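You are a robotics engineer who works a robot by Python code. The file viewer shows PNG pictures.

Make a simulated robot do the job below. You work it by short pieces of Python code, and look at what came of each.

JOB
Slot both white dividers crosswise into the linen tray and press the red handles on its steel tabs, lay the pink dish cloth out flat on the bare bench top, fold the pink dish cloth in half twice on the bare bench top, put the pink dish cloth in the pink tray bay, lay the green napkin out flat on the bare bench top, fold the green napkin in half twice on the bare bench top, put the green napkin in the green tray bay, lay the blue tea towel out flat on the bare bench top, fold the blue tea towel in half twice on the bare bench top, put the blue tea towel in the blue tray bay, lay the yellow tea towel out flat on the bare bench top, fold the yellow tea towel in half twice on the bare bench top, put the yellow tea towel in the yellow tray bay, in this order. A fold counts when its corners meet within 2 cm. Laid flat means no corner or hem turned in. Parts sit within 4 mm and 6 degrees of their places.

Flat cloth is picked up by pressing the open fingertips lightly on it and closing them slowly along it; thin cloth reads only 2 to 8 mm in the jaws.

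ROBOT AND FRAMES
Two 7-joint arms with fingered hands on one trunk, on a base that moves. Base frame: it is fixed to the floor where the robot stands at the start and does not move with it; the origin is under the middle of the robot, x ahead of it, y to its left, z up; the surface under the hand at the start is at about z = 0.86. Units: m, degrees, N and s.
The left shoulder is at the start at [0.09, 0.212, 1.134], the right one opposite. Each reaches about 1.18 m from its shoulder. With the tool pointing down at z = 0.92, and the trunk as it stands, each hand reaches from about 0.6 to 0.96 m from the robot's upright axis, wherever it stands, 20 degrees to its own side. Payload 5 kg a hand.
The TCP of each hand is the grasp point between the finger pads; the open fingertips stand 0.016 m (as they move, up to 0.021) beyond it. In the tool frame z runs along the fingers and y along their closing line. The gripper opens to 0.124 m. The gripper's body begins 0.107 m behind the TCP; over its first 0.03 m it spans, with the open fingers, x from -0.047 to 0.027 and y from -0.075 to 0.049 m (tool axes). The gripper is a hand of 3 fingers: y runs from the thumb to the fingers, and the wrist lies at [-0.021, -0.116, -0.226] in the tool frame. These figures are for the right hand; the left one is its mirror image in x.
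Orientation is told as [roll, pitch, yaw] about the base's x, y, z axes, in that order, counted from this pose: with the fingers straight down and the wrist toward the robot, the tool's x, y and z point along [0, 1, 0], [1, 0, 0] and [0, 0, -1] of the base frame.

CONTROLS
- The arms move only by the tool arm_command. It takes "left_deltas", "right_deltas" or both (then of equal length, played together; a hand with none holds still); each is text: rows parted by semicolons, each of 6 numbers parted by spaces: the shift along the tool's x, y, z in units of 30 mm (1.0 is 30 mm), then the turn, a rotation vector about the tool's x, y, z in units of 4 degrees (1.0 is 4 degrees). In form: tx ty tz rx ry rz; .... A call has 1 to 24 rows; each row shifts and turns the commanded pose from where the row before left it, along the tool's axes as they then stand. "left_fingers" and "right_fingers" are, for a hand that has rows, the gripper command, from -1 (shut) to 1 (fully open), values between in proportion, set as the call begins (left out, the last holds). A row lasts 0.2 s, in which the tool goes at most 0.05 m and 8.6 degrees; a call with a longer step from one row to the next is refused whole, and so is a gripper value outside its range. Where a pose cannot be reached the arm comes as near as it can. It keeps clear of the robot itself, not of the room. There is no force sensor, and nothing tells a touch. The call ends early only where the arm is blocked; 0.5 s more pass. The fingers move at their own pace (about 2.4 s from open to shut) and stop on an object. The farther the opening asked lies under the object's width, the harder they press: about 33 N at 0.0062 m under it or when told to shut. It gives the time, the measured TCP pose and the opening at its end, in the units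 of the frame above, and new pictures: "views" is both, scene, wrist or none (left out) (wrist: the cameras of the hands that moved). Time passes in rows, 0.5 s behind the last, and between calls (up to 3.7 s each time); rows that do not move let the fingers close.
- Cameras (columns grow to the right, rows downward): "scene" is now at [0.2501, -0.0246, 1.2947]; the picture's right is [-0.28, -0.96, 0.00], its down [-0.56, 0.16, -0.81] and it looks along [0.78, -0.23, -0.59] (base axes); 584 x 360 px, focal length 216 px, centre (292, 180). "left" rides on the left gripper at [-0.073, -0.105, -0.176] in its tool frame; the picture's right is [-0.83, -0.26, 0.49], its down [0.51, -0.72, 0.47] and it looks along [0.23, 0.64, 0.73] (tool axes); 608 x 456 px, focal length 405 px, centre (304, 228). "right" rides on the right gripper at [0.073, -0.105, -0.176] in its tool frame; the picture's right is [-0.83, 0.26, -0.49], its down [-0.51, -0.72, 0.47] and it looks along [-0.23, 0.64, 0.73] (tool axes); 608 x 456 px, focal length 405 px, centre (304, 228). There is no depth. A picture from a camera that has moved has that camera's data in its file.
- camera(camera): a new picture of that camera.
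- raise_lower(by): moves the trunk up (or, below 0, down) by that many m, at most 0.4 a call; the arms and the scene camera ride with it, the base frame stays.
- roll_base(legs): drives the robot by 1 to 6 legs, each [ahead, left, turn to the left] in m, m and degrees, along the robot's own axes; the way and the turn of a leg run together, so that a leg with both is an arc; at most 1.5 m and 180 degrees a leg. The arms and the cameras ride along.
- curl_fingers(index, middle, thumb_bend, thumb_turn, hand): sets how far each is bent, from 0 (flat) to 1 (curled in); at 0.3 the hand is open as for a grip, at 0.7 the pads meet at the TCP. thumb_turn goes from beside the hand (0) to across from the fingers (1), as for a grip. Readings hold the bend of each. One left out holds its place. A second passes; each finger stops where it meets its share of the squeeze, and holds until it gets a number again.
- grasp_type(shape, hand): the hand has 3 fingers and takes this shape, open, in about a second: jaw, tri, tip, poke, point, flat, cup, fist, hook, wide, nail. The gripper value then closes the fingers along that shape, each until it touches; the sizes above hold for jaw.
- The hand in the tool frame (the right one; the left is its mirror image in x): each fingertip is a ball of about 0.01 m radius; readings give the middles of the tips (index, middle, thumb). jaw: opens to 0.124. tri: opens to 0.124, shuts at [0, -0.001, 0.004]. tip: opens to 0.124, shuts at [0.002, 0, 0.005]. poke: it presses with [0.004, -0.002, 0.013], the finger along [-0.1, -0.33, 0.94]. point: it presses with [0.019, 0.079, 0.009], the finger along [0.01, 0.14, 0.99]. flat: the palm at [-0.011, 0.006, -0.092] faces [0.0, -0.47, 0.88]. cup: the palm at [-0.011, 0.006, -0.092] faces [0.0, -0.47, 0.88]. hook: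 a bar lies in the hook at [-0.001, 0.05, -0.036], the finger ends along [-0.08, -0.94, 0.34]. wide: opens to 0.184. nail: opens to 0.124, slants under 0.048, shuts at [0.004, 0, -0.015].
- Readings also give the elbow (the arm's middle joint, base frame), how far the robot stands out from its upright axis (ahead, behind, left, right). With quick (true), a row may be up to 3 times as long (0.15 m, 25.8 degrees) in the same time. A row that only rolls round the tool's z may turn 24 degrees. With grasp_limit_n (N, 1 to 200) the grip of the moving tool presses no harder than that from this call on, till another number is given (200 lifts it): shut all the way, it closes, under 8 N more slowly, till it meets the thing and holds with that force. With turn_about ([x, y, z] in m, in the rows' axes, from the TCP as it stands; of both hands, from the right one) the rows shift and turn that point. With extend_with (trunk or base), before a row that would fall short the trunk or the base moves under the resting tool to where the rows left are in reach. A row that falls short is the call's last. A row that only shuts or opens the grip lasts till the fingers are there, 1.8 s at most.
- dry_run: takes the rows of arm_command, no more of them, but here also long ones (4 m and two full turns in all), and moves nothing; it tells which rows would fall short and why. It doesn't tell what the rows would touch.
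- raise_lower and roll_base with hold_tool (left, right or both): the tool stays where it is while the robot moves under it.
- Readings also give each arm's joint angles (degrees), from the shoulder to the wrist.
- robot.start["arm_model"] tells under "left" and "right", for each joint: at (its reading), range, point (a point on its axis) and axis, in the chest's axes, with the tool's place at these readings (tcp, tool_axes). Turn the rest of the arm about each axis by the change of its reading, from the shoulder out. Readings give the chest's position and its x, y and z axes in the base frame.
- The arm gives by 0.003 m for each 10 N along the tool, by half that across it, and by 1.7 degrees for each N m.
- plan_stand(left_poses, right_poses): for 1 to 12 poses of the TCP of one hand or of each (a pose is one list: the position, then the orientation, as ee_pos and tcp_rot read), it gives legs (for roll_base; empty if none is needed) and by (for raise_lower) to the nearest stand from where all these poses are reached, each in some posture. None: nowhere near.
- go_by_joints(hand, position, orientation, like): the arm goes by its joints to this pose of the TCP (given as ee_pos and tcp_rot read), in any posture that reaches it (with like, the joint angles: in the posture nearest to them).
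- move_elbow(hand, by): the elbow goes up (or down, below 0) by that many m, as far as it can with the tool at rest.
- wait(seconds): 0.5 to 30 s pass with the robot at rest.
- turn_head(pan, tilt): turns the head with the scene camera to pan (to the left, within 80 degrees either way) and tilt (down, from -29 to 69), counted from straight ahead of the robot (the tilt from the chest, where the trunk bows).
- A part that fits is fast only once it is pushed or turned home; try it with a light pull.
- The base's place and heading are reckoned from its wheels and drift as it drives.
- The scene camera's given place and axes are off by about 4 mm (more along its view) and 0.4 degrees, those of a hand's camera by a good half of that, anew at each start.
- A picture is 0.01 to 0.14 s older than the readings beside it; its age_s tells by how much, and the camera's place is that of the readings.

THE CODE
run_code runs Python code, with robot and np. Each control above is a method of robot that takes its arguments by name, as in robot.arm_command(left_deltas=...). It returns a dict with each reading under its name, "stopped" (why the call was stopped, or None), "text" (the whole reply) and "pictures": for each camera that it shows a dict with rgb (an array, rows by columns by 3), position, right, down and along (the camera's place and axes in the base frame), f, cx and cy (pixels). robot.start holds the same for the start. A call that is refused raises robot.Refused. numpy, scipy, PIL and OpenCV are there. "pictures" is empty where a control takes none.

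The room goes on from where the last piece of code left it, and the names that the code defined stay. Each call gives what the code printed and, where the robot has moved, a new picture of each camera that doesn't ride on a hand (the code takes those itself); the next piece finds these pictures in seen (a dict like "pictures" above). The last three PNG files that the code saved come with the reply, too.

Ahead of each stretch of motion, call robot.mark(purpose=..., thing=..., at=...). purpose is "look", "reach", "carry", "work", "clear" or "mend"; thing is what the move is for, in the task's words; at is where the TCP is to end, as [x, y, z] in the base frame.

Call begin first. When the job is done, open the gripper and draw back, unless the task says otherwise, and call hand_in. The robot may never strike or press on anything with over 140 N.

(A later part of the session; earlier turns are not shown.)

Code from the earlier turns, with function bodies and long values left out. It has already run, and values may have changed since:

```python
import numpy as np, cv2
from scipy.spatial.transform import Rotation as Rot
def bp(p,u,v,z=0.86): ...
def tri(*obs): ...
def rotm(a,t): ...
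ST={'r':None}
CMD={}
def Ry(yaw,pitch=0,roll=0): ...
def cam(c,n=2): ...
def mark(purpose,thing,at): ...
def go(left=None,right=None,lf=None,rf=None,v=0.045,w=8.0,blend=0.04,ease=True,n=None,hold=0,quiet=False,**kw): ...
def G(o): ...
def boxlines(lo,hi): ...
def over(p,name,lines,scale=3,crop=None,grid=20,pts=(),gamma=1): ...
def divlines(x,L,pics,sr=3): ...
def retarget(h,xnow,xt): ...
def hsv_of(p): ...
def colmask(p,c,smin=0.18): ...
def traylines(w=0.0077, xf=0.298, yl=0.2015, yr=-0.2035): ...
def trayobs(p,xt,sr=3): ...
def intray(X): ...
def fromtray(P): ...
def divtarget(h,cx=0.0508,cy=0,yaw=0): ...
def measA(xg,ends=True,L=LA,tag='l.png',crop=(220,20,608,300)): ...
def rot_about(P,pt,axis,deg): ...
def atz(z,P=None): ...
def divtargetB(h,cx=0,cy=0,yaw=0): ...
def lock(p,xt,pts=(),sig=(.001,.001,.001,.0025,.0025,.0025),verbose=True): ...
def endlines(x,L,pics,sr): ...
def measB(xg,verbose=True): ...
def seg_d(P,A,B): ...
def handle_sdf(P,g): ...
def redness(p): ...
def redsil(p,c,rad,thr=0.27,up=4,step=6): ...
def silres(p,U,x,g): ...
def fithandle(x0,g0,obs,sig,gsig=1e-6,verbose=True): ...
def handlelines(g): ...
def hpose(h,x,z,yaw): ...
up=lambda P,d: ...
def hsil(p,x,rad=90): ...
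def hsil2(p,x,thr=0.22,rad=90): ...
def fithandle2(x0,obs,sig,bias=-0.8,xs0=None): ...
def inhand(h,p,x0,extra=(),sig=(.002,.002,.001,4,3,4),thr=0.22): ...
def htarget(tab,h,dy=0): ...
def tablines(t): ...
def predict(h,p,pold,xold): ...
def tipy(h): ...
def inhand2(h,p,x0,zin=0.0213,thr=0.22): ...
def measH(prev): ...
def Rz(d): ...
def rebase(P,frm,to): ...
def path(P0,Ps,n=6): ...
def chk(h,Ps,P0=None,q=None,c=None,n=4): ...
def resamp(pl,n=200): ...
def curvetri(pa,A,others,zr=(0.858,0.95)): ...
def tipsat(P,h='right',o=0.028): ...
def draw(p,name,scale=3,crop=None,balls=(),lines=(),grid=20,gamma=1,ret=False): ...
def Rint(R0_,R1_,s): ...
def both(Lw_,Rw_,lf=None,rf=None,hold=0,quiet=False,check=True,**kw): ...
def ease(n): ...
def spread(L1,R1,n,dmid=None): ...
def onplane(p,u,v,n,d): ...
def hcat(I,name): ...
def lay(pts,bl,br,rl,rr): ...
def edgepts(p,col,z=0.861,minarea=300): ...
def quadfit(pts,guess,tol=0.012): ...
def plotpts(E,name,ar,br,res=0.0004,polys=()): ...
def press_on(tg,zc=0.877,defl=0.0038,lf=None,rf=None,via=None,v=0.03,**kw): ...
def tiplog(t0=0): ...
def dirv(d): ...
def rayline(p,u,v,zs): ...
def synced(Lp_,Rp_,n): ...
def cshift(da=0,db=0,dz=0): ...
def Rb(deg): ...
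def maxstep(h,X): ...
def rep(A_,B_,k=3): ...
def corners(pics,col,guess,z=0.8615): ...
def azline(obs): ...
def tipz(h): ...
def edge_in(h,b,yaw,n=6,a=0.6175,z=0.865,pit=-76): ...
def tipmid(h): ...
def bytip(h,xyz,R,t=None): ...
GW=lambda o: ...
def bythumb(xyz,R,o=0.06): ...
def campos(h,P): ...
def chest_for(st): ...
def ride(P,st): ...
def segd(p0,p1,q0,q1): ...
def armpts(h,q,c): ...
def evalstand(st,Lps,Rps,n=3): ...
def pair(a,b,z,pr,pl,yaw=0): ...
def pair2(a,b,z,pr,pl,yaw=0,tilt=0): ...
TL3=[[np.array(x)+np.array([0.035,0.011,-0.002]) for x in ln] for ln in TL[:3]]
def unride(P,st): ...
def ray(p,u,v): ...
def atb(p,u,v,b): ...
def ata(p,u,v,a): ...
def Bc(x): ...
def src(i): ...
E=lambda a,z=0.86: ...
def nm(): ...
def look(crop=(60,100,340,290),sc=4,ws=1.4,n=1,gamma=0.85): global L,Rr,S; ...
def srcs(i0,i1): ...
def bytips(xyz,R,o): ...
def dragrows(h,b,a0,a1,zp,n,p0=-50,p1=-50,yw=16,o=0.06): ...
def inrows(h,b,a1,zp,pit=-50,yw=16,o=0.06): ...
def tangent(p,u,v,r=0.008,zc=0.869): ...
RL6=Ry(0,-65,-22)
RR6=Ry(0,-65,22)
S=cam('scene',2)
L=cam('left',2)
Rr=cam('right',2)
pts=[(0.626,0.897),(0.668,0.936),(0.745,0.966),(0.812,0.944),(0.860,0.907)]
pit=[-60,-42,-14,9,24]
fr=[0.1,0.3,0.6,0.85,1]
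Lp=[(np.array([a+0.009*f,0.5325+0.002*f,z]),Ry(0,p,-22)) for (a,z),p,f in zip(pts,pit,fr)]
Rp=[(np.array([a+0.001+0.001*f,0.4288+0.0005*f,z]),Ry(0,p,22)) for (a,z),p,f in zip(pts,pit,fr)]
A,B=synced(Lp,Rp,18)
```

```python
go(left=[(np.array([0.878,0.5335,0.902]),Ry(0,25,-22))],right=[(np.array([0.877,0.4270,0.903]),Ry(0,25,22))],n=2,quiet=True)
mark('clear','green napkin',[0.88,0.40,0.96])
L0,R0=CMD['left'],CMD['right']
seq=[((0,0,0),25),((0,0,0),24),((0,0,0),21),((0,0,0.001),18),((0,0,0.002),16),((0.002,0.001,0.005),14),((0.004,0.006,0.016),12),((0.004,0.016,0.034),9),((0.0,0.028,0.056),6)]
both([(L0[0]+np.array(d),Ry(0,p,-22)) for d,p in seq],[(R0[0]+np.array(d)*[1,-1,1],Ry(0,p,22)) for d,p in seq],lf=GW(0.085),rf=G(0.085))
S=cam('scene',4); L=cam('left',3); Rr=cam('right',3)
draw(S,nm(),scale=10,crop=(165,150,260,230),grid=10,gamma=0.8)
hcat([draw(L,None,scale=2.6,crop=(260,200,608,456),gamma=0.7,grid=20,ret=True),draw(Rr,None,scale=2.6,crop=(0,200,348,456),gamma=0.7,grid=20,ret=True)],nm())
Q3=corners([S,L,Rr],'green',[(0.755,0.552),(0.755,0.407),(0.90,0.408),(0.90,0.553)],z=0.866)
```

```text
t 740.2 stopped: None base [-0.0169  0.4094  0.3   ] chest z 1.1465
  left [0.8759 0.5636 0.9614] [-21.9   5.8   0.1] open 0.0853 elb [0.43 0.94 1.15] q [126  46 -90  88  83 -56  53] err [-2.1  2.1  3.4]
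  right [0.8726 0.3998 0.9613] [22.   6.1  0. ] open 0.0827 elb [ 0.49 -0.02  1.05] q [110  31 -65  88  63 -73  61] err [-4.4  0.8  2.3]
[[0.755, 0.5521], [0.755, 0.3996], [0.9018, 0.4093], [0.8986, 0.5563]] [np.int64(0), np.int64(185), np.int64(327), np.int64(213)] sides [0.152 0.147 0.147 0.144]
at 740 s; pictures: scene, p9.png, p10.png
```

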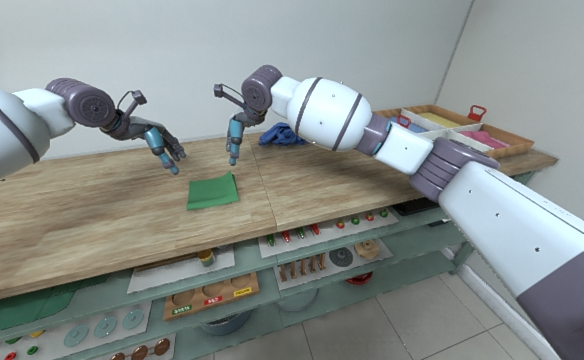

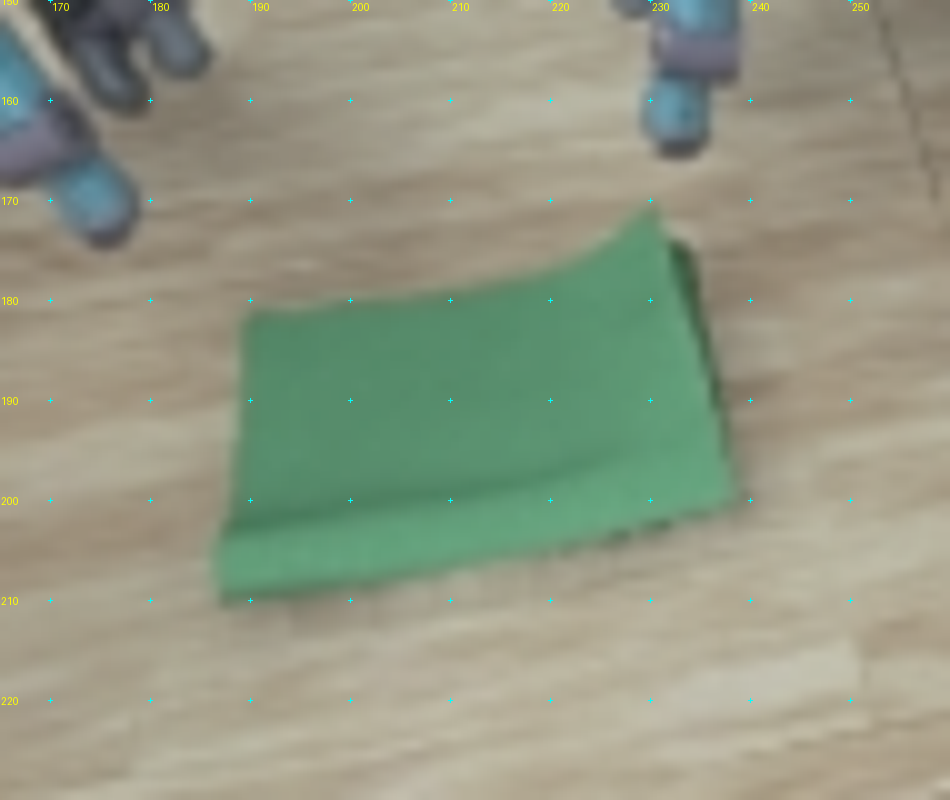

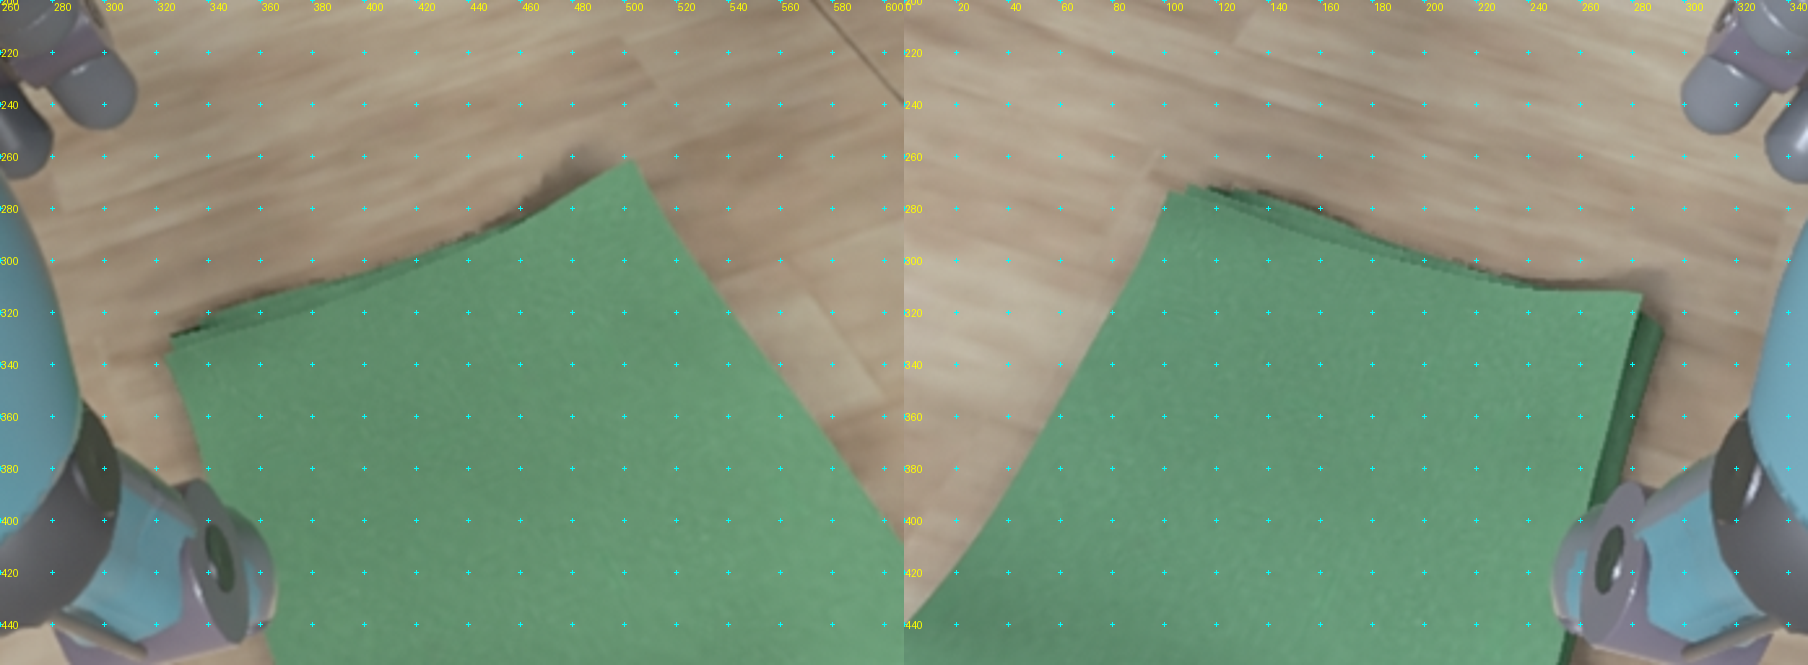

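```python
print('top R',tri((L,503,261),(Rr,283.5,313),(S,230,170.3)))
print('bot R',tri((Rr,291,326),(S,234,175)))
print('top L',tri((L,324,336),(Rr,102,273.5),(S,189.5,181.2)))
print('2nd L',tri((L,326,329),(Rr,109,271)))
print('spine L',tri((S,186.5,206),(Rr,0,440)) )
```

```text
top R (array([0.8985, 0.4178, 0.8866]), [array([-0.4,  1.9]), array([ 0.1, -1. ]), array([ 0.2, -0.2])])
bot R (array([0.8989, 0.4094, 0.8637]), [array([1.1, 0.3]), array([-0.2,  0. ])])
top L (array([0.8905, 0.5548, 0.8743]), [array([1. , 2.3]), array([ 2.6, -1.3]), array([-0.5, -0.1])])
2nd L (array([0.8942, 0.5521, 0.8755]), [array([0.9, 2.8]), array([ 1.1, -2.6])])
spine L (array([0.7742, 0.5556, 0.8656]), [array([-0.4, -0.1]), array([1.7, 0.8])])
at 740 s; pictures: none, as the robot has not moved
```

```python
GQ3=Q3.copy()
mark('reach','green napkin',[0.835,0.482,0.877])
Rl=Ry(2,-0.8,0); tgt=np.array([0.836,0.482])
P0=CMD['left']; T1=np.r_[tgt,0.897]
Rp=[(np.array([0.76,0.31,0.975]),Ry(0,-18,22)),(np.array([0.635,0.25,0.925]),Ry(0,-48,22))]
_,B=synced(None,Rp,11)
A=[(P0[0]*(1-s)+T1*s+[0,0,0.015*np.sin(np.pi*s)],Rint(P0[1],Rl,s)) for s in np.r_[0,0,ease(9)]]
rep(A,B,6); print([round(float(np.linalg.norm(campos('left',x)-campos('right',y))),3) for x,y in zip(A,B)])
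r=both(A,B,lf=GW(0.055),rf=G(0.06),quiet=True)
print(np.round(tipz('left'),4).tolist())
mark('work','green napkin',[0.683,0.48,0.876])
P0=CMD['left']; zp=0.875; T1=np.array([0.683,0.481,zp]); R1=Ry(0.5,-0.8,0)
A=[(np.r_[P0[0][:2],0.884],P0[1]),(np.r_[P0[0][:2],zp],P0[1])]+[(np.r_[P0[0][:2],zp]*(1-s)+T1*s,Rint(P0[1],R1,s)) for s in ease(9)]
r=both(A,None); print(np.round(tipz('left'),4).tolist())
look(crop=(150,170,290,280),sc=7,n=2)
```

```text
left step (np.float64(0.016), np.float64(3.2)) [[126, 45, -90, 88, 83, -56, 54], [130, 41, -95, 95, 68, -63, 66], [130, 36, -100, 99, 58, -69, 74]] e 0.0
right step (np.float64(0.032), np.float64(6.7)) [[110, 34, -65, 92, 61, -71, 62], [93, 60, -62, 131, 24, -56, 81], [69, 71, -59, 141, -23, -49, 103]] e 0.0001
[0.172, 0.192, 0.209, 0.227, 0.246, 0.267, 0.289, 0.311, 0.33, 0.346, 0.358]
[[0.873, 0.4754, 0.8947], [0.8722, 0.5003, 0.8973], [0.797, 0.4809, 0.8958]]
t 745.6 stopped: None base [-0.0167  0.4094  0.3   ] chest z 1.1488
  left [0.6835 0.4819 0.8765] [ 0.  -0.9  0.6] open 0.0557 elb [0.45 0.92 1.16] q [ 129   43 -101  123   51  -77   87] err [0.5 0.9 1.5]
  right [0.6342 0.253  0.9239] [ 22.  -47.9  -0. ] open 0.0598 elb [ 0.2  -0.24  0.99] q [ 70  70 -60 141 -24 -49 103] err [-0.8  3.  -1.1]
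[[0.7203, 0.4737, 0.8709], [0.7201, 0.4986, 0.8735], [0.6441, 0.4813, 0.8714]]
at 746 s; pictures: scene, p11.png, p12.png
```

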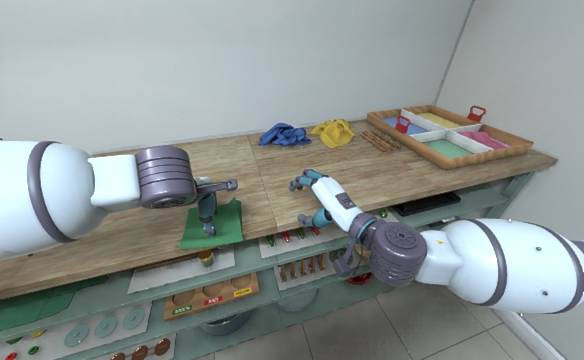

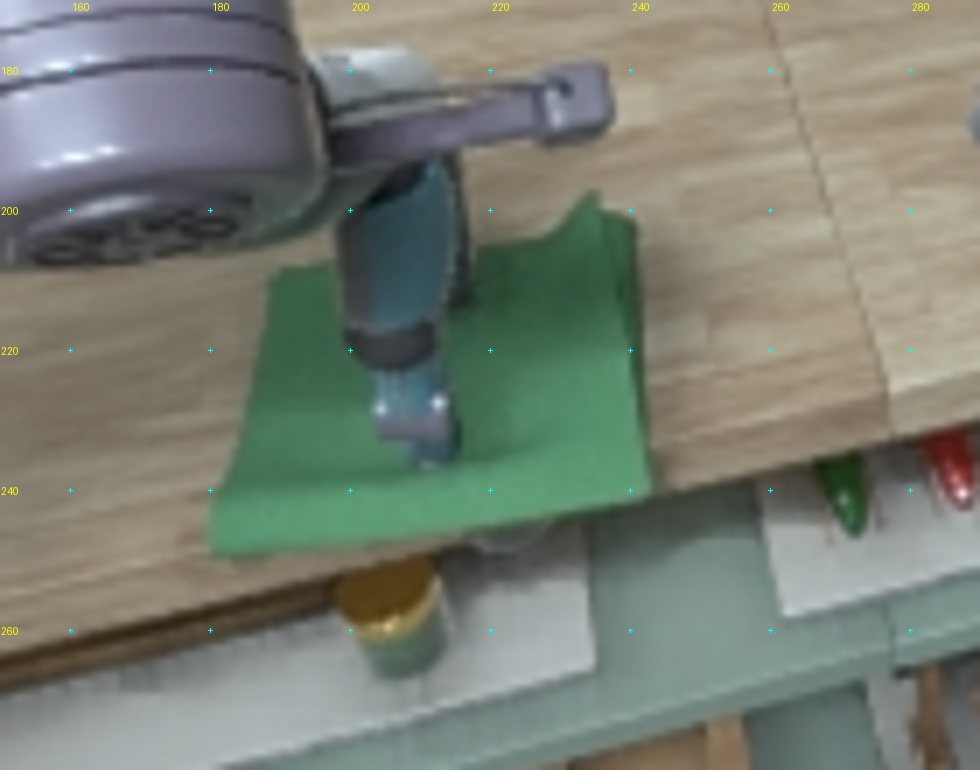

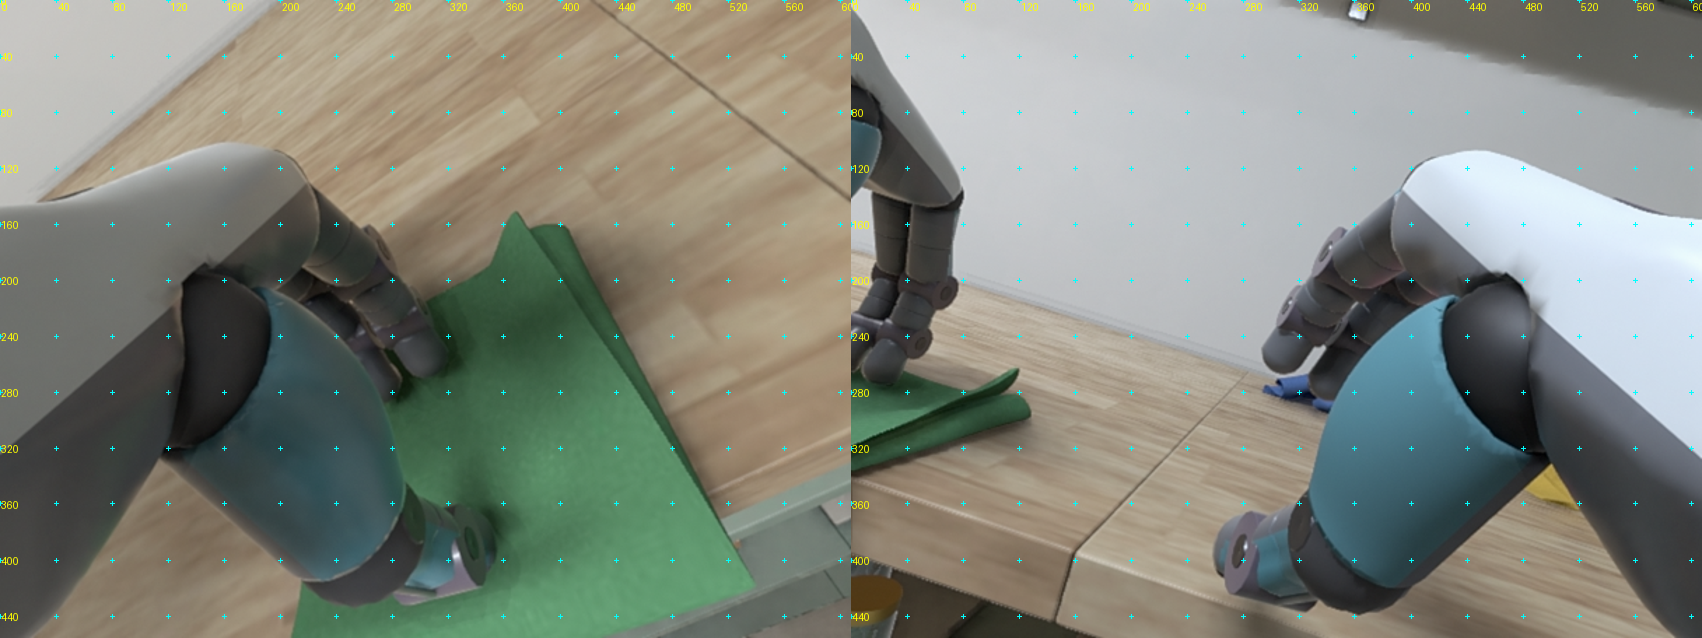

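```python
print('S',[tangent(S,u,v,0.008,0.868).tolist() for u,v in [(181,249.6),(212,246.5),(242.5,240.8)]])
print('R corner',tri((S,243,240.6),(L,538,418)))
print('L side',np.round(bp(S,180,244,0.872),4),np.round(bp(S,188.5,209,0.872),4))
```

```text
S [[0.6176, 0.5547], [0.6053, 0.4829], [0.6011, 0.4097]]
R corner (array([0.6045, 0.4089, 0.8612]), [array([-0.1,  0.1]), array([ 1. , -0.5])])
L side [0.6294 0.5553 0.872 ] [0.7536 0.5465 0.872 ]
at 746 s; pictures: none, as the robot has not moved
```

```python
P0=CMD['left']
A=[(P0[0]+np.array([-0.005*s,0.004*s,0]),Ry(0.5+5*s,-0.8,0)) for s in (0.5,1.0,1.0)]
A+=[(A[-1][0]+[da,0,dz_],A[-1][1]) for da,dz_ in ((0,0.010),(-0.002,0.028))]
r=both(A,None,quiet=True)
mark('reach','green napkin',[0.617,0.528,0.872])
Lp=[(np.array([0.655,0.505,0.94]),Ry(3,-25,-10)),(np.array([0.612,0.53,0.915]),Ry(0,-52,-20)),bythumb([0.578,0.529,0.838],RL6)]
Rp=[(np.array([0.62,0.31,0.92]),Ry(0,-54,22)),(np.array([0.606,0.38,0.90]),Ry(0,-60,22)),bythumb([0.579,0.427,0.838],RR6)]
A,_=synced(Lp,None,12); _,B=synced(None,Rp,12)
A+=[bythumb([0.591,0.529,0.833],RL6),bythumb([0.605,0.529,0.833],RL6)]
B+=[bythumb([0.593,0.428,0.833],RR6),bythumb([0.607,0.428,0.833],RR6)]
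rep(A,B,6)
print([np.round(tipsat(P,'left',0.06)[2][[0,2]],3).tolist() for P in A]); print([round(float(np.linalg.norm(campos('left',x)-campos('right',y))),3) for x,y in zip(A,B)])
r=both(A,B,lf=GW(0.06))
for h in ('left','right'): print(h,np.round(tipz(h),4).tolist())
S=cam('scene',2); L=cam('left',2); Rr=cam('right',2)
draw(S,nm(),scale=6,crop=(140,180,280,290),grid=10,gamma=0.8)
hcat([draw(L,None,scale=2.8,crop=(230,160,550,440),gamma=0.6,grid=20,ret=True),draw(Rr,None,scale=2.8,crop=(58,160,378,440),gamma=0.6,grid=20,ret=True)],nm())
```

```text
left step (np.float64(0.017), np.float64(8.0)) [[131, 45, -100, 127, 50, -81, 93], [106, 65, -97, 144, -19, -66, 108], [91, 65, -102, 136, -64, -67, 124], [92, 64, -102, 134, -63, -66, 125]] e 0.0086
right step (np.float64(0.02), np.float64(1.7)) [[70, 69, -60, 142, -25, -50, 103], [65, 53, -65, 141, -43, -59, 96], [62, 43, -70, 133, -59, -59, 97], [63, 43, -69, 132, -58, -58, 98]] e 0.0
[[0.633, 0.905], [0.63, 0.911], [0.626, 0.917], [0.621, 0.92], [0.613, 0.917], [0.604, 0.909], [0.596, 0.896], [0.589, 0.881], [0.584, 0.868], [0.581, 0.856], [0.579, 0.846], [0.578, 0.838], [0.591, 0.833], [0.605, 0.833]]
[0.232, 0.225, 0.216, 0.205, 0.191, 0.176, 0.162, 0.149, 0.134, 0.12, 0.109, 0.101, 0.1, 0.1]
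DRY: left hand would fall short: row 7, 8, 9, 10, 12 (row 7: joint 4 at its end (1 is at the shoulder); short by 0.019 m and 8.0 degrees; another posture of the arm reaches the last pose; with extend_with the robot looks for a place from which the rows are in reach)
left fingertips at the last pose, as now bent (base frame): [[0.75, 0.34, 0.905], [0.763, 0.36, 0.901], [0.723, 0.355, 0.835]]
right fingertips at the last pose, as now bent (base frame): [[0.729, 0.259, 0.908], [0.731, 0.235, 0.904], [0.695, 0.258, 0.834]]
left [[0.7129, 0.4815, 0.8983], [0.7105, 0.5063, 0.9008], [0.6363, 0.4824, 0.8986]]
right [[0.6618, 0.2627, 0.9532], [0.669, 0.2412, 0.9474], [0.6088, 0.2538, 0.8926]]
at 747 s; pictures: scene, p13.png, p14.png
```

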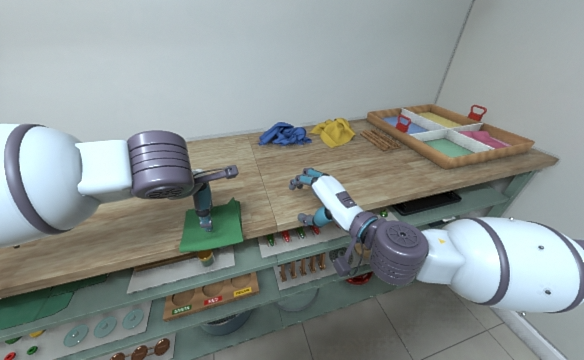

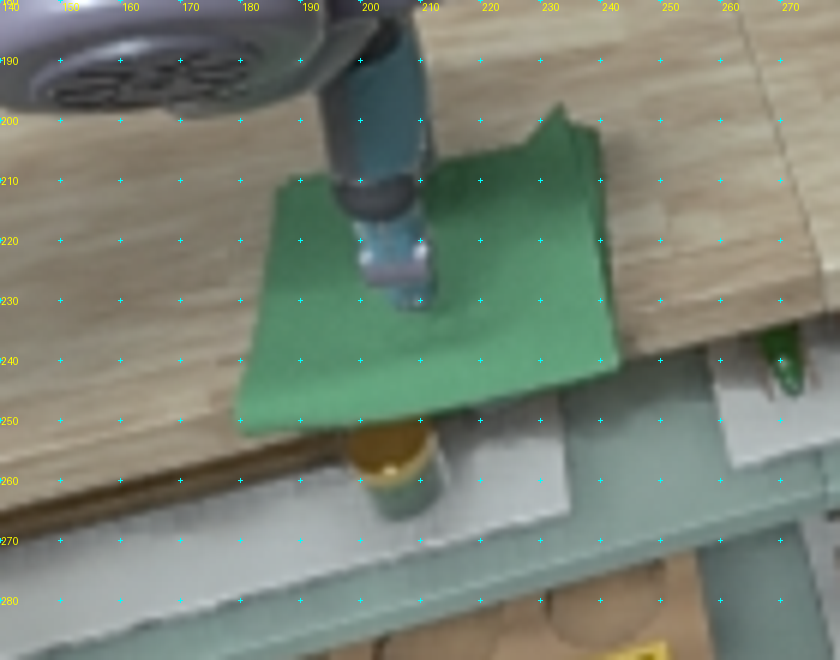

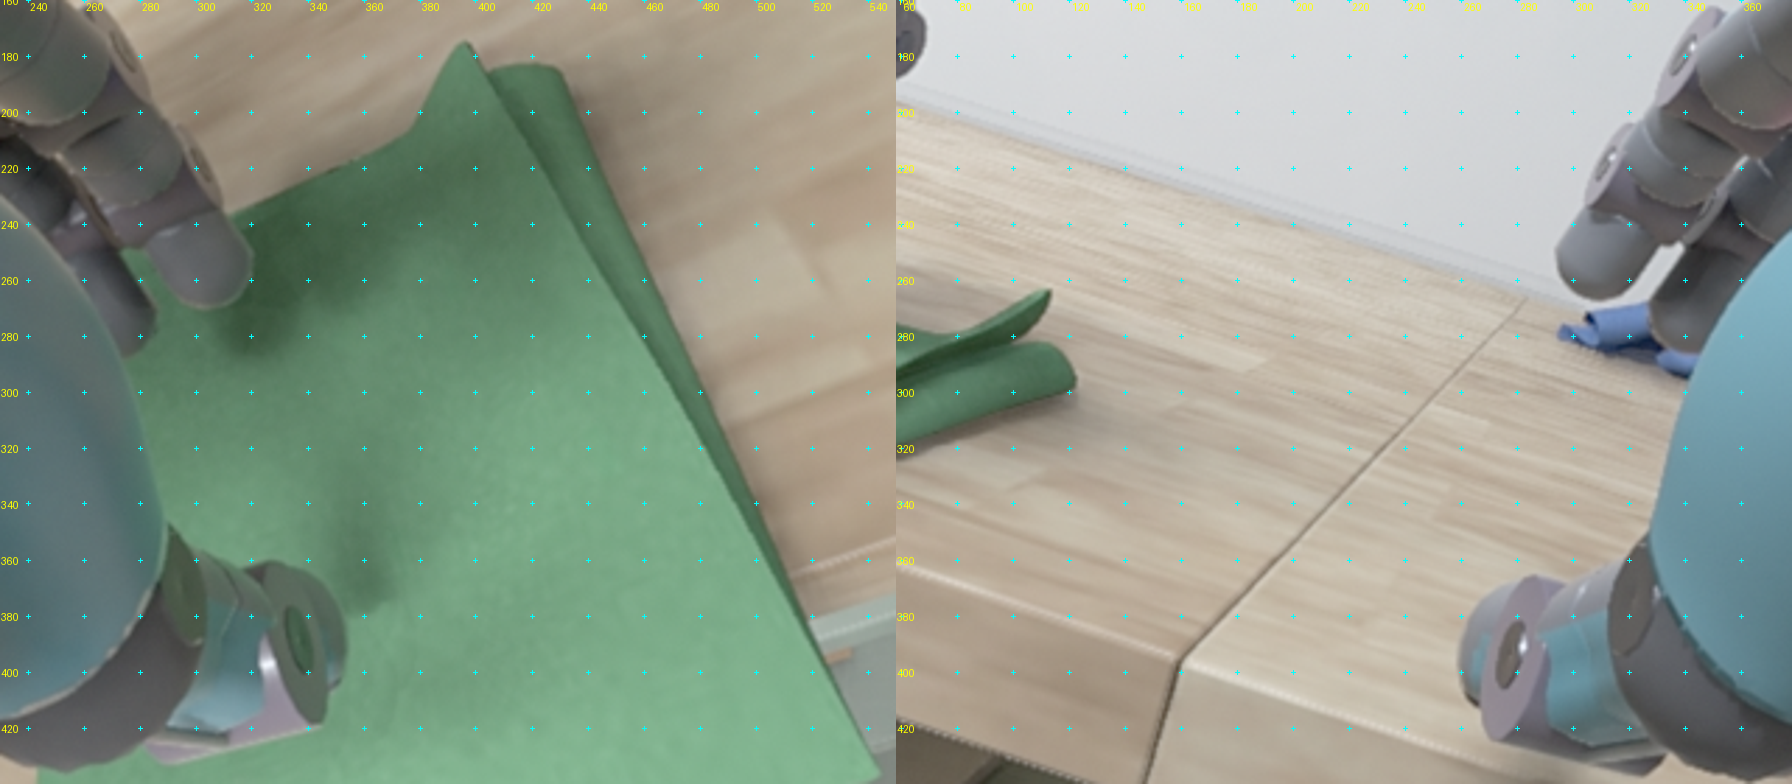

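```python
print('S',[tangent(S,u,v,0.008,0.868).tolist() for u,v in [(180.5,252.5),(212,249),(242.5,241.5)]])
Lp=[(np.array([0.675,0.51,0.94]),Ry(2,-28,-12)),(np.array([0.640,0.535,0.945]),Ry(0,-57,-22)),(np.array([0.605,0.535,0.915]),Ry(0,-68,-24)),bythumb([0.581,0.531,0.838],Ry(0,-67,-23))]
Rp=[(np.array([0.62,0.31,0.92]),Ry(0,-54,22)),(np.array([0.606,0.38,0.90]),Ry(0,-60,22)),bythumb([0.580,0.428,0.838],RR6)]
A,_=synced(Lp,None,14); _,B=synced(None,Rp,14)
A+=[bythumb([0.592,0.531,0.833],RL6),bythumb([0.605,0.531,0.833],RL6)]
B+=[bythumb([0.593,0.429,0.833],RR6),bythumb([0.607,0.429,0.833],RR6)]
rep(A,B,2)
print([np.round(tipsat(P,'left',0.06)[2][[0,2]],3).tolist() for P in A])
r=both(A,B,lf=GW(0.06))
for h in ('left','right'): print(h,np.round(tipz(h),4).tolist())
S=cam('scene',2); L=cam('left',2); Rr=cam('right',2)
draw(S,nm(),scale=6,crop=(140,180,280,290),grid=10,gamma=0.8)
hcat([draw(L,None,scale=2.8,crop=(230,160,550,440),gamma=0.6,grid=20,ret=True),draw(Rr,None,scale=2.8,crop=(58,160,378,440),gamma=0.6,grid=20,ret=True)],nm())
```

```text
S [[0.6066, 0.5534], [0.5954, 0.4821], [0.5965, 0.4099]]
left step (np.float64(0.016), np.float64(11.1)) [[131, 45, -100, 126, 49, -80, 92], [129, 51, -101, 133, 31, -75, 97], [122, 60, -103, 140, 3, -68, 105], [110, 67, -105, 141, -38, -62, 119], [104, 68, -107, 140, -56, -65, 125], [100, 66, -109, 138, -65, -69, 127], [98, 65, -110, 137, -67, -70, 127], [98, 64, -110, 136, -63, -70, 126], [99, 63, -109, 134, -62, -69, 127]] e 0.0002
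right step (np.float64(0.017), np.float64(1.5)) [[70, 70, -60, 142, -25, -50, 103], [69, 66, -61, 142, -29, -53, 101], [67, 62, -62, 142, -34, -55, 99], [66, 56, -64, 141, -40, -58, 97], [65, 51, -66, 140, -46, -59, 96], [63, 47, -68, 138, -52, -60, 96], [62, 44, -69, 136, -58, -60, 96], [62, 43, -70, 133, -59, -59, 97], [63, 42, -69, 132, -58, -58, 98]] e 0.0002
[[0.637, 0.903], [0.639, 0.909], [0.641, 0.914], [0.641, 0.918], [0.637, 0.919], [0.629, 0.916], [0.621, 0.91], [0.609, 0.902], [0.6, 0.891], [0.593, 0.878], [0.588, 0.866], [0.584, 0.855], [0.582, 0.845], [0.581, 0.838], [0.592, 0.833], [0.605, 0.833]]
Traceback (most recent call last):
  File "code353", line 10, in <module>
    r=both(A,B,lf=GW(0.06))
  File "code111", line 22, in both
    out=upd(robot.arm_command(**a_,**kw)); CMD.update(new)
            ~~~~~~~~~~~~~~~~~^^^^^^^^^^^
Refused: row 4 steps farther than a row can; nothing moved
at 747 s; pictures: scene
```

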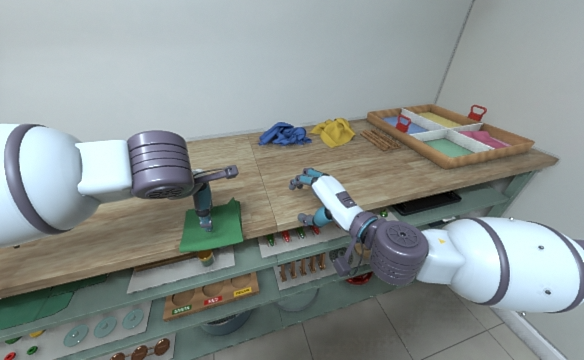

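```python
from scipy.interpolate import CubicSpline, PchipInterpolator
from scipy.spatial.transform import Slerp
def flow1(h,Ps,n,v=0.03,w=7.0,P0=None):
    Ps=[P0 or CMD[h]]+list(Ps)
    d=[max(np.linalg.norm(b[0]-a[0])/v,np.degrees(Rot.from_matrix(a[1].T@b[1]).magnitude())/w,1e-3) for a,b in zip(Ps,Ps[1:])]
    k=np.r_[0,np.cumsum(d)]; tot=k[-1]; k/=tot
    if n is None: return tot
    cs=CubicSpline(k,np.array([x[0] for x in Ps]),bc_type='natural'); sl=Slerp(k,Rot.from_matrix([x[1] for x in Ps]))
    return [(cs(s),sl(min(s,1)).as_matrix()) for s in ease(n)]
def flow(Lp,Rp,v=0.03,w=7.0,nmin=3):
    n=max(nmin,int(np.ceil(1.15*max(flow1(h,P,None,v,w) for h,P in (('left',Lp),('right',Rp)) if P is not None)))+1)
    while True:
        A=None if Lp is None else flow1('left',Lp,n,v,w); B=None if Rp is None else flow1('right',Rp,n,v,w)
        if all(X is None or (maxstep(h,X)[0]<=0.048 and maxstep(h,X)[1]<=8.3) for h,X in (('left',A),('right',B))): return A,B
        n+=1
Lp=[(np.array([0.675,0.51,0.94]),Ry(2,-28,-12)),(np.array([0.640,0.535,0.945]),Ry(0,-57,-22)),(np.array([0.601,0.535,0.915]),Ry(0,-69,-24)),bythumb([0.577,0.531,0.838],Ry(0,-68,-23))]
Rp=[(np.array([0.62,0.31,0.92]),Ry(0,-54,22)),(np.array([0.602,0.38,0.90]),Ry(0,-61,22)),bythumb([0.576,0.428,0.838],RR6)]
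A,B=flow(Lp,Rp,v=0.025)
A+=[bythumb([0.590,0.531,0.832],RL6),bythumb([0.605,0.531,0.832],RL6)]
B+=[bythumb([0.591,0.429,0.832],RR6),bythumb([0.607,0.429,0.832],RR6)]
rep(A,B,20)
print([np.round(tipsat(P,'left',0.06)[2][[0,2]],3).tolist() for P in A])
r=both(A,B,lf=GW(0.06))
for h in ('left','right'): print(h,np.round(tipz(h),4).tolist())
S=cam('scene',2); L=cam('left',2); Rr=cam('right',2)
draw(S,nm(),scale=6,crop=(140,180,280,290),grid=10,gamma=0.8)
hcat([draw(L,None,scale=2.8,crop=(230,160,550,440),gamma=0.6,grid=20,ret=True),draw(Rr,None,scale=2.8,crop=(58,160,378,440),gamma=0.6,grid=20,ret=True)],nm())
```

```text
left step (np.float64(0.021), np.float64(6.7)) [[131, 44, -100, 126, 51, -81, 92], [98, 63, -109, 134, -63, -69, 127]] e 0.0002
right step (np.float64(0.016), np.float64(1.4)) [[70, 70, -60, 142, -24, -50, 103], [63, 42, -69, 132, -59, -58, 98]] e 0.0002
[[0.636, 0.902], [0.636, 0.904], [0.637, 0.908], [0.638, 0.911], [0.639, 0.915], [0.64, 0.918], [0.641, 0.921], [0.64, 0.922], [0.637, 0.921], [0.629, 0.916], [0.617, 0.907], [0.602, 0.894], [0.59, 0.879], [0.583, 0.863], [0.579, 0.849], [0.577, 0.838], [0.59, 0.832], [0.605, 0.832]]
t 751.3 stopped: None base [-0.0169  0.4095  0.3   ] chest z 1.1461
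  left [0.619  0.5355 0.8716] [-21.9 -65.5  -0. ] open 0.0606 elb [0.29 1.04 1.02] q [  98   64 -109  134  -63  -69  127] err [-0.8  3.3  1.3]
  right [0.618  0.4286 0.8697] [ 22.2 -64.6  -0.4] open 0.0598 elb [ 0.27 -0.1   0.81] q [ 62  42 -69 132 -58 -58  98] err [-3.8  0.7 -0.6]
left [[0.6365, 0.5262, 0.9077], [0.6444, 0.5489, 0.9033], [0.6043, 0.534, 0.8334]]
right [[0.6362, 0.4379, 0.9053], [0.6447, 0.4163, 0.9017], [0.6026, 0.4294, 0.8321]]
at 751 s; pictures: scene, p15.png, p16.png
```

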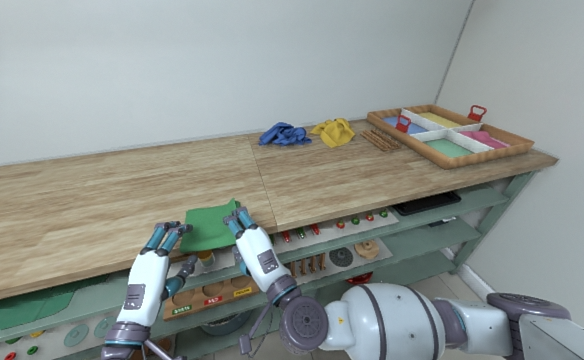

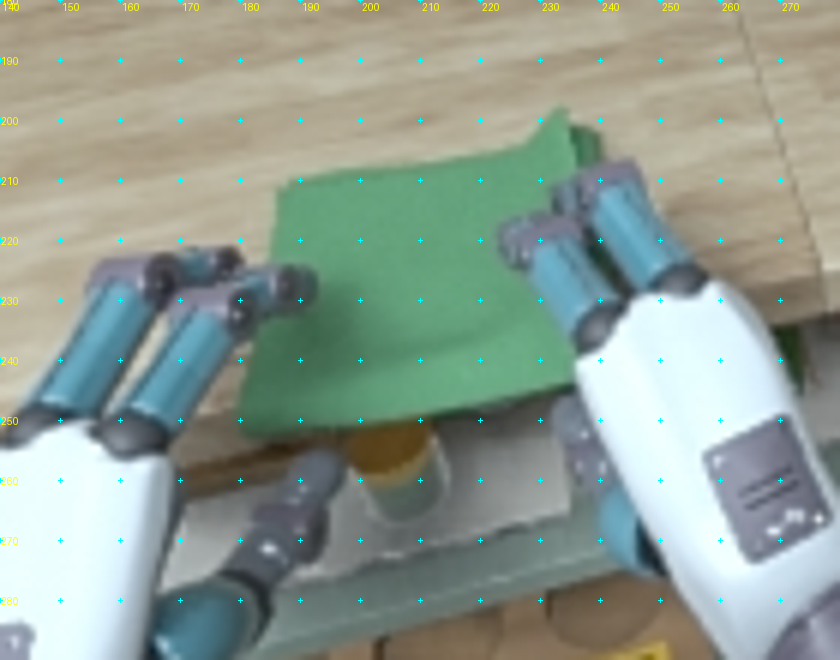

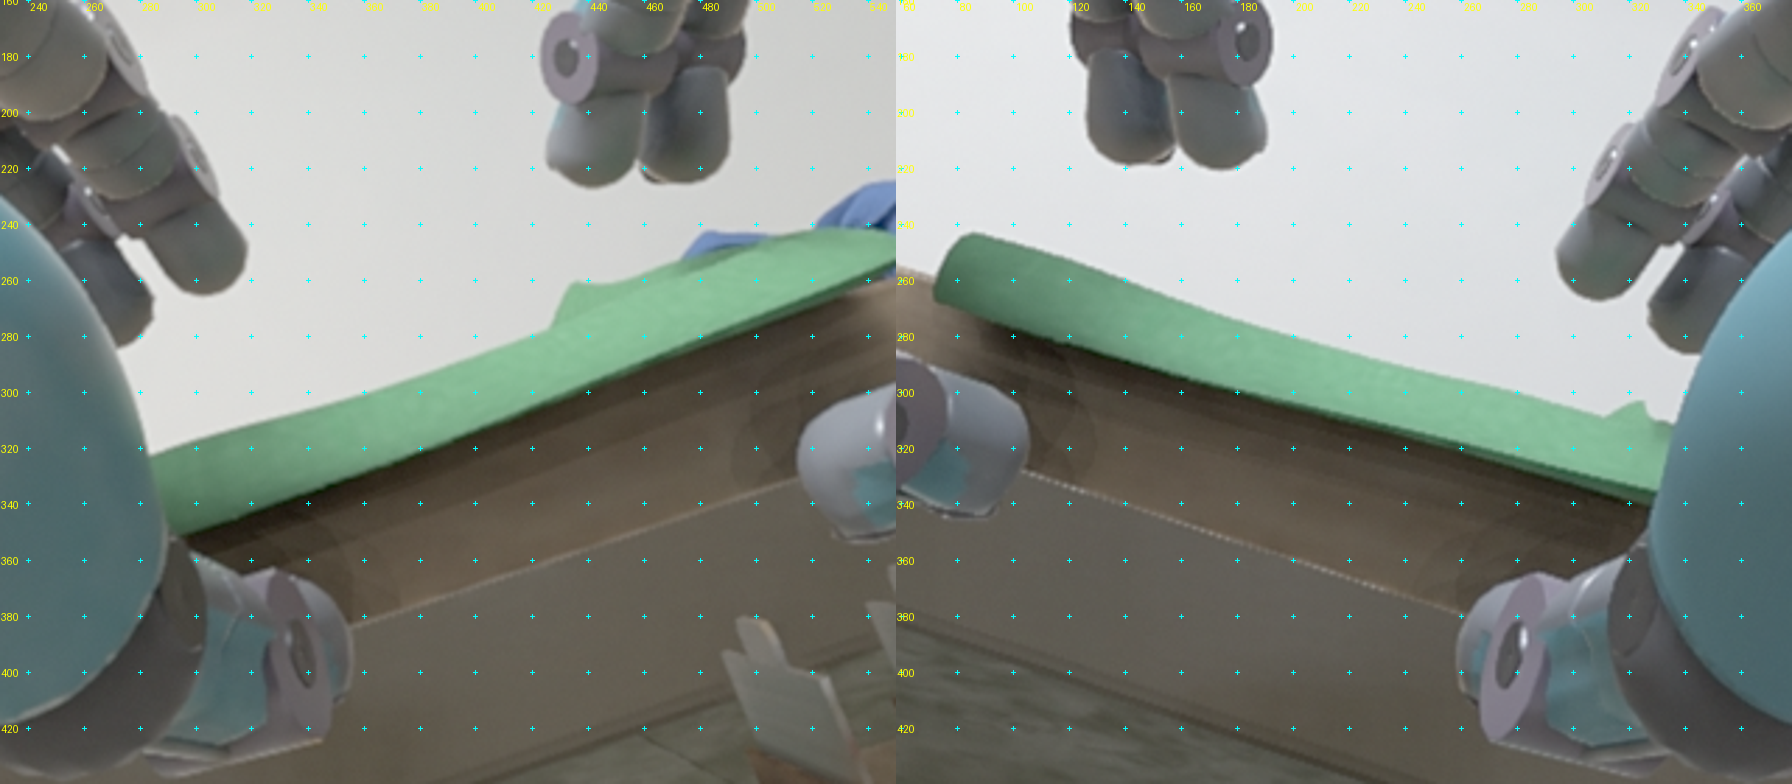

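```python
L0,R0=CMD['left'],CMD['right']
A=[(L0[0]+[da,-0.001,dz],L0[1]) for da,dz in [(0.001,0),(0.001,0),(0.001,0),(0.0,0),(0.0,0.001),(-0.001,0.001),(-0.001,0.002),(-0.002,0.003),(-0.003,0.004)]]
B=[(R0[0]+[da,0,dz],R0[1]) for da,dz in [(0.002,0),(0.002,0),(0.002,0),(0.001,0),(0.001,0.001),(0.0,0.001),(0.0,0.002),(-0.001,0.003),(-0.002,0.004)]]
r=both(A,B,lf=-1,rf=-1,grasp_limit_n=12)
for h in ('left','right'): print(h,np.round(tipz(h),4).tolist(),ST['r'][h+'_bend'])
S=cam('scene',2); L=cam('left',2); Rr=cam('right',2)
hcat([draw(L,None,scale=2.8,crop=(230,160,550,440),gamma=0.6,grid=20,ret=True),draw(Rr,None,scale=2.8,crop=(58,160,378,440),gamma=0.6,grid=20,ret=True)],nm())
DB=CMD['left'][0][1]-CMD['right'][0][1]; print(DB)
def pr2(a,b,z,p,yaw=0,d=None,rl=-22,rr=22):
    d=DB if d is None else d; Rm=rotm(np.array([0,0,1.]),np.radians(yaw)); c=np.array([a,b,z])
    return (c+Rm@np.array([0,d/2,0]),Rm@Ry(0,p,rl)),(c-Rm@np.array([0,d/2,0]),Rm@Ry(0,p,rr))
draw(S,nm(),scale=5,crop=(350,90,584,200),grid=0,lines=TL3)
```

```text
t 753.6 stopped: None base [-0.0167  0.4094  0.3   ] chest z 1.1461
  left [0.6174 0.5326 0.8742] [-21.8 -65.4   0. ] open 0.0084 elb [0.28 1.03 1.02] q [  98   64 -108  135  -63  -69  126] err [ 0.6  1.5 -0.1]
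  right [0.6189 0.4294 0.8745] [ 22.1 -64.8  -0.2] open 0.0 elb [ 0.27 -0.1   0.81] q [ 63  42 -69 132 -58 -59  97] err [-0.9  1.6  0.2]
left [[0.6246, 0.5234, 0.885], [0.6332, 0.5455, 0.8824], [0.6149, 0.5312, 0.8585]] [0.68, 0.67, 0.67, 1.0]
right [[0.6229, 0.4392, 0.878], [0.6318, 0.4175, 0.8775], [0.6149, 0.4306, 0.8577]] [0.69, 0.7, 0.68, 1.0]
0.10324763956049554
at 755 s; pictures: scene, p17.png, p18.png
```

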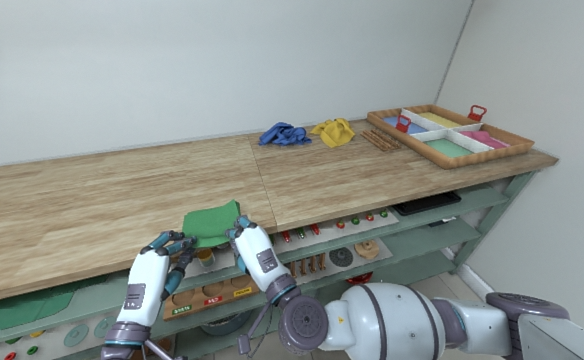

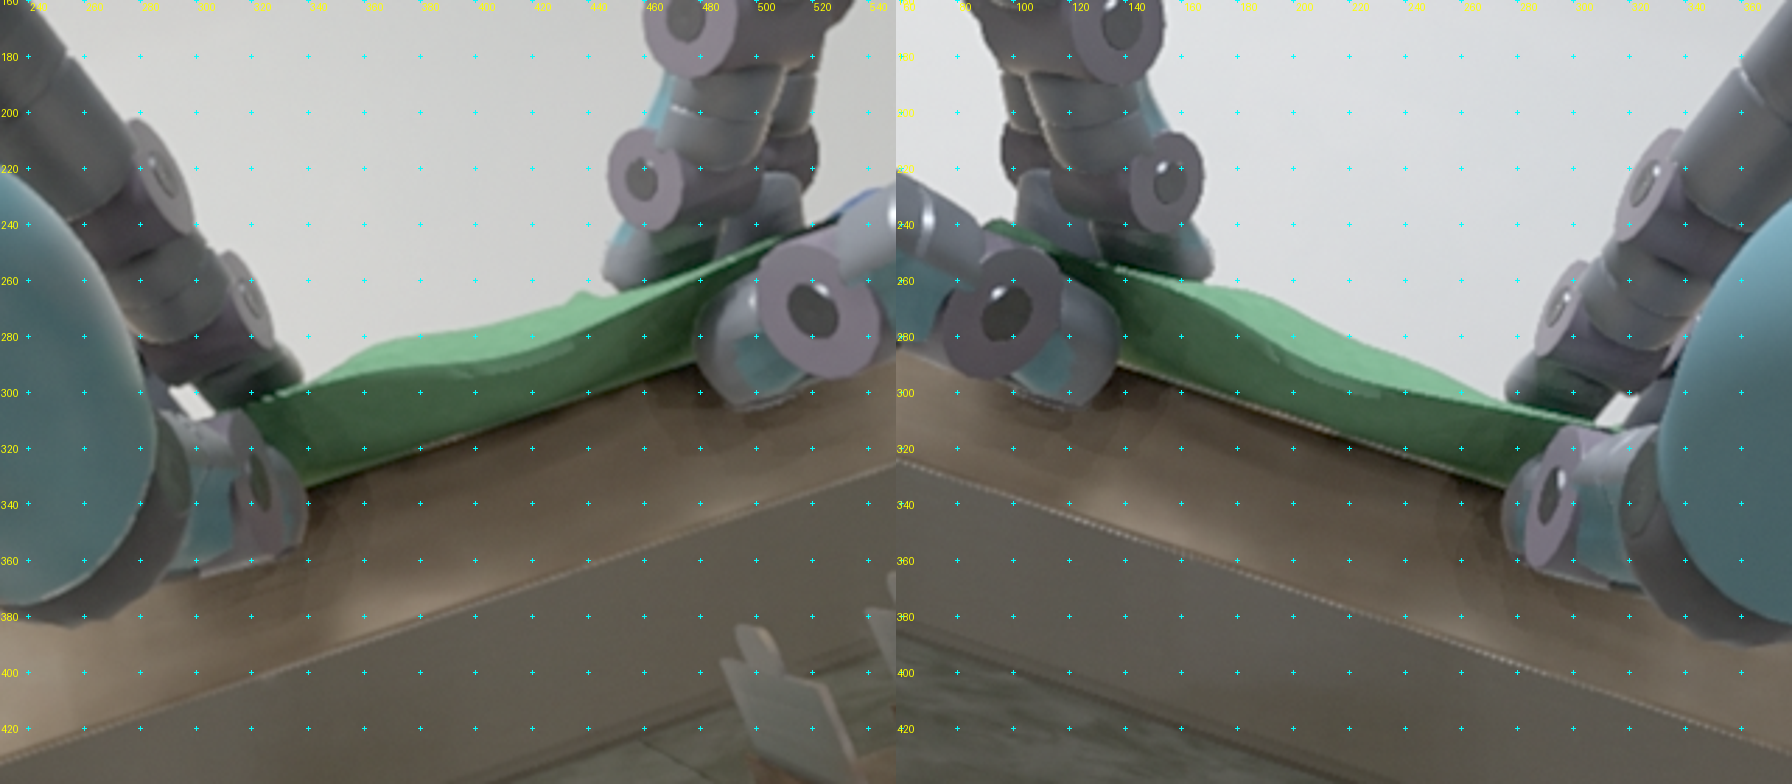

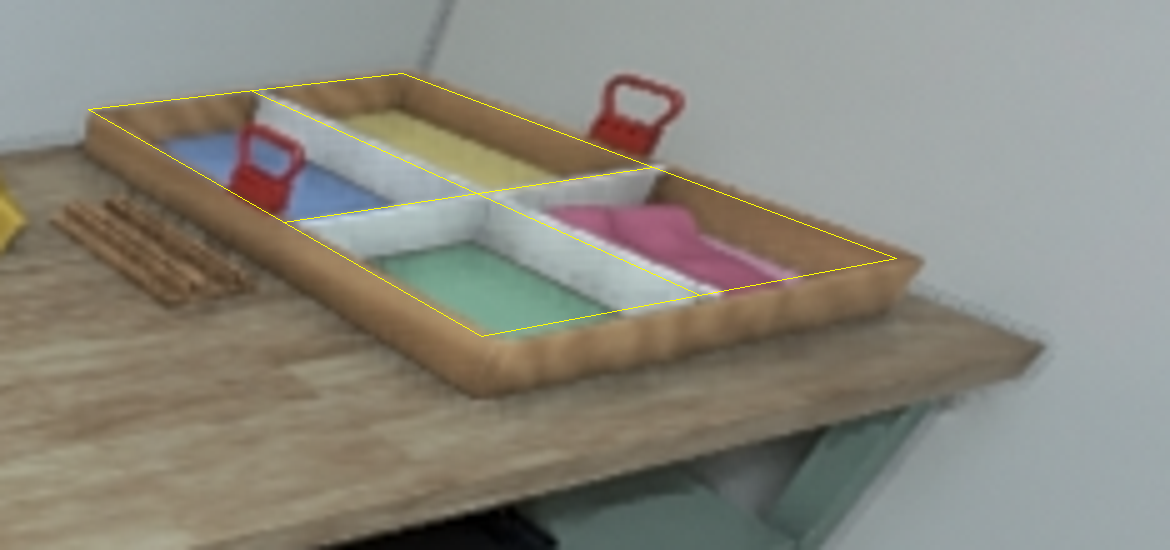

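```python
bm=(CMD['left'][0][1]+CMD['right'][0][1])/2
Ws=[pr2(0.622,bm,0.90,-62),pr2(0.655,bm,0.98,-48),pr2(0.705,bm,1.075,-28)]
A,B=flow([w[0] for w in Ws],[w[1] for w in Ws],v=0.024); rep(A,B,20)
mark('carry','green napkin',[0.868,-0.476,0.922])
r=both(A,B)
S=cam('scene',1); draw(S,nm(),scale=5,crop=(110,70,300,250),grid=20,gamma=0.8)
bb=-0.428
WG=[pr2(0.675,bb,1.05,-27),pr2(0.72,bb,0.99,-18),pr2(0.795,bb,0.95,0),pr2(0.866,bb,0.922,18)]
for st in [(0.126,0.0355,-28),(0.10,0.08,-28),(0.14,0.10,-35),(0.08,0.0,-25),(0.06,-0.05,-20),(0.12,-0.02,-30),(0.10,0.02,-35),(0.05,-0.08,-25)]:
    print(st,evalstand(st,[w[0] for w in WG],[w[1] for w in WG]),np.round(ride(CMD['right'],st)[0],2))
```

```text
left step (np.float64(0.023), np.float64(4.2)) [[99, 64, -108, 136, -59, -68, 125], [139, 63, -98, 132, 37, -53, 93]] e 0.0
right step (np.float64(0.023), np.float64(4.2)) [[64, 42, -68, 134, -54, -59, 95], [97, 35, -51, 130, 27, -84, 74]] e 0.0
t 757.5 stopped: None base [-0.0168  0.4094  0.3   ] chest z 1.1456
  left [0.7043 0.5317 1.0765] [-22.  -28.3  -0.2] open 0.0001 elb [0.31 1.03 1.2 ] q [139  64 -98 132  36 -52  94] err [-0.7  0.6  1.5]
  right [0.7021 0.427  1.0757] [ 21.9 -28.    0.3] open 0.0 elb [ 0.45 -0.06  0.98] q [ 98  35 -51 130  27 -84  74] err [-2.9 -0.9  0.7]
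(0.126, 0.0355, -28) (np.float64(0.0), np.float64(-0.663), np.float64(0.309), [122, 31, -86, 94, 68, -76, 103], [111, 29, -63, 66, 87, -82, 15]) [ 0.77 -0.29  1.08]
(0.1, 0.08, -28) (np.float64(0.0), np.float64(-0.619), np.float64(0.308), [122, 26, -86, 84, 68, -75, 99], [114, 25, -64, 53, 88, -82, 6]) [ 0.74 -0.25  1.08]
(0.14, 0.1, -35) (np.float64(0.0), np.float64(-0.591), np.float64(0.307), [122, 33, -85, 92, 66, -77, 106], [115, 20, -66, 52, 90, -82, 4]) [ 0.74 -0.3   1.08]
(0.08, 0.0, -25) (np.float64(0.0), np.float64(-0.7), np.float64(0.31), [124, 31, -88, 89, 71, -72, 96], [111, 27, -62, 62, 85, -82, 16]) [ 0.74 -0.29  1.08]
(0.06, -0.05, -20) (np.float64(0.0), np.float64(-0.75), np.float64(0.31), [125, 29, -89, 87, 73, -70, 92], [109, 31, -60, 67, 83, -82, 22]) [ 0.74 -0.28  1.08]
(0.12, -0.02, -30) (np.float64(0.0), np.float64(-0.715), np.float64(0.309), [124, 41, -88, 100, 70, -74, 103], [111, 25, -64, 69, 85, -81, 20]) [ 0.75 -0.37  1.08]
(0.1, 0.02, -35) (np.float64(0.0), np.float64(-0.669), np.float64(0.307), [124, 43, -89, 97, 70, -74, 102], [115, 15, -67, 53, 88, -80, 10]) [ 0.7  -0.38  1.08]
(0.05, -0.08, -25) (np.float64(0.0), np.float64(-0.768), np.float64(0.31), [126, 39, -92, 92, 75, -69, 92], [112, 21, -63, 63, 82, -81, 22]) [ 0.71 -0.37  1.08]
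at 758 s; pictures: scene, p19.png
```

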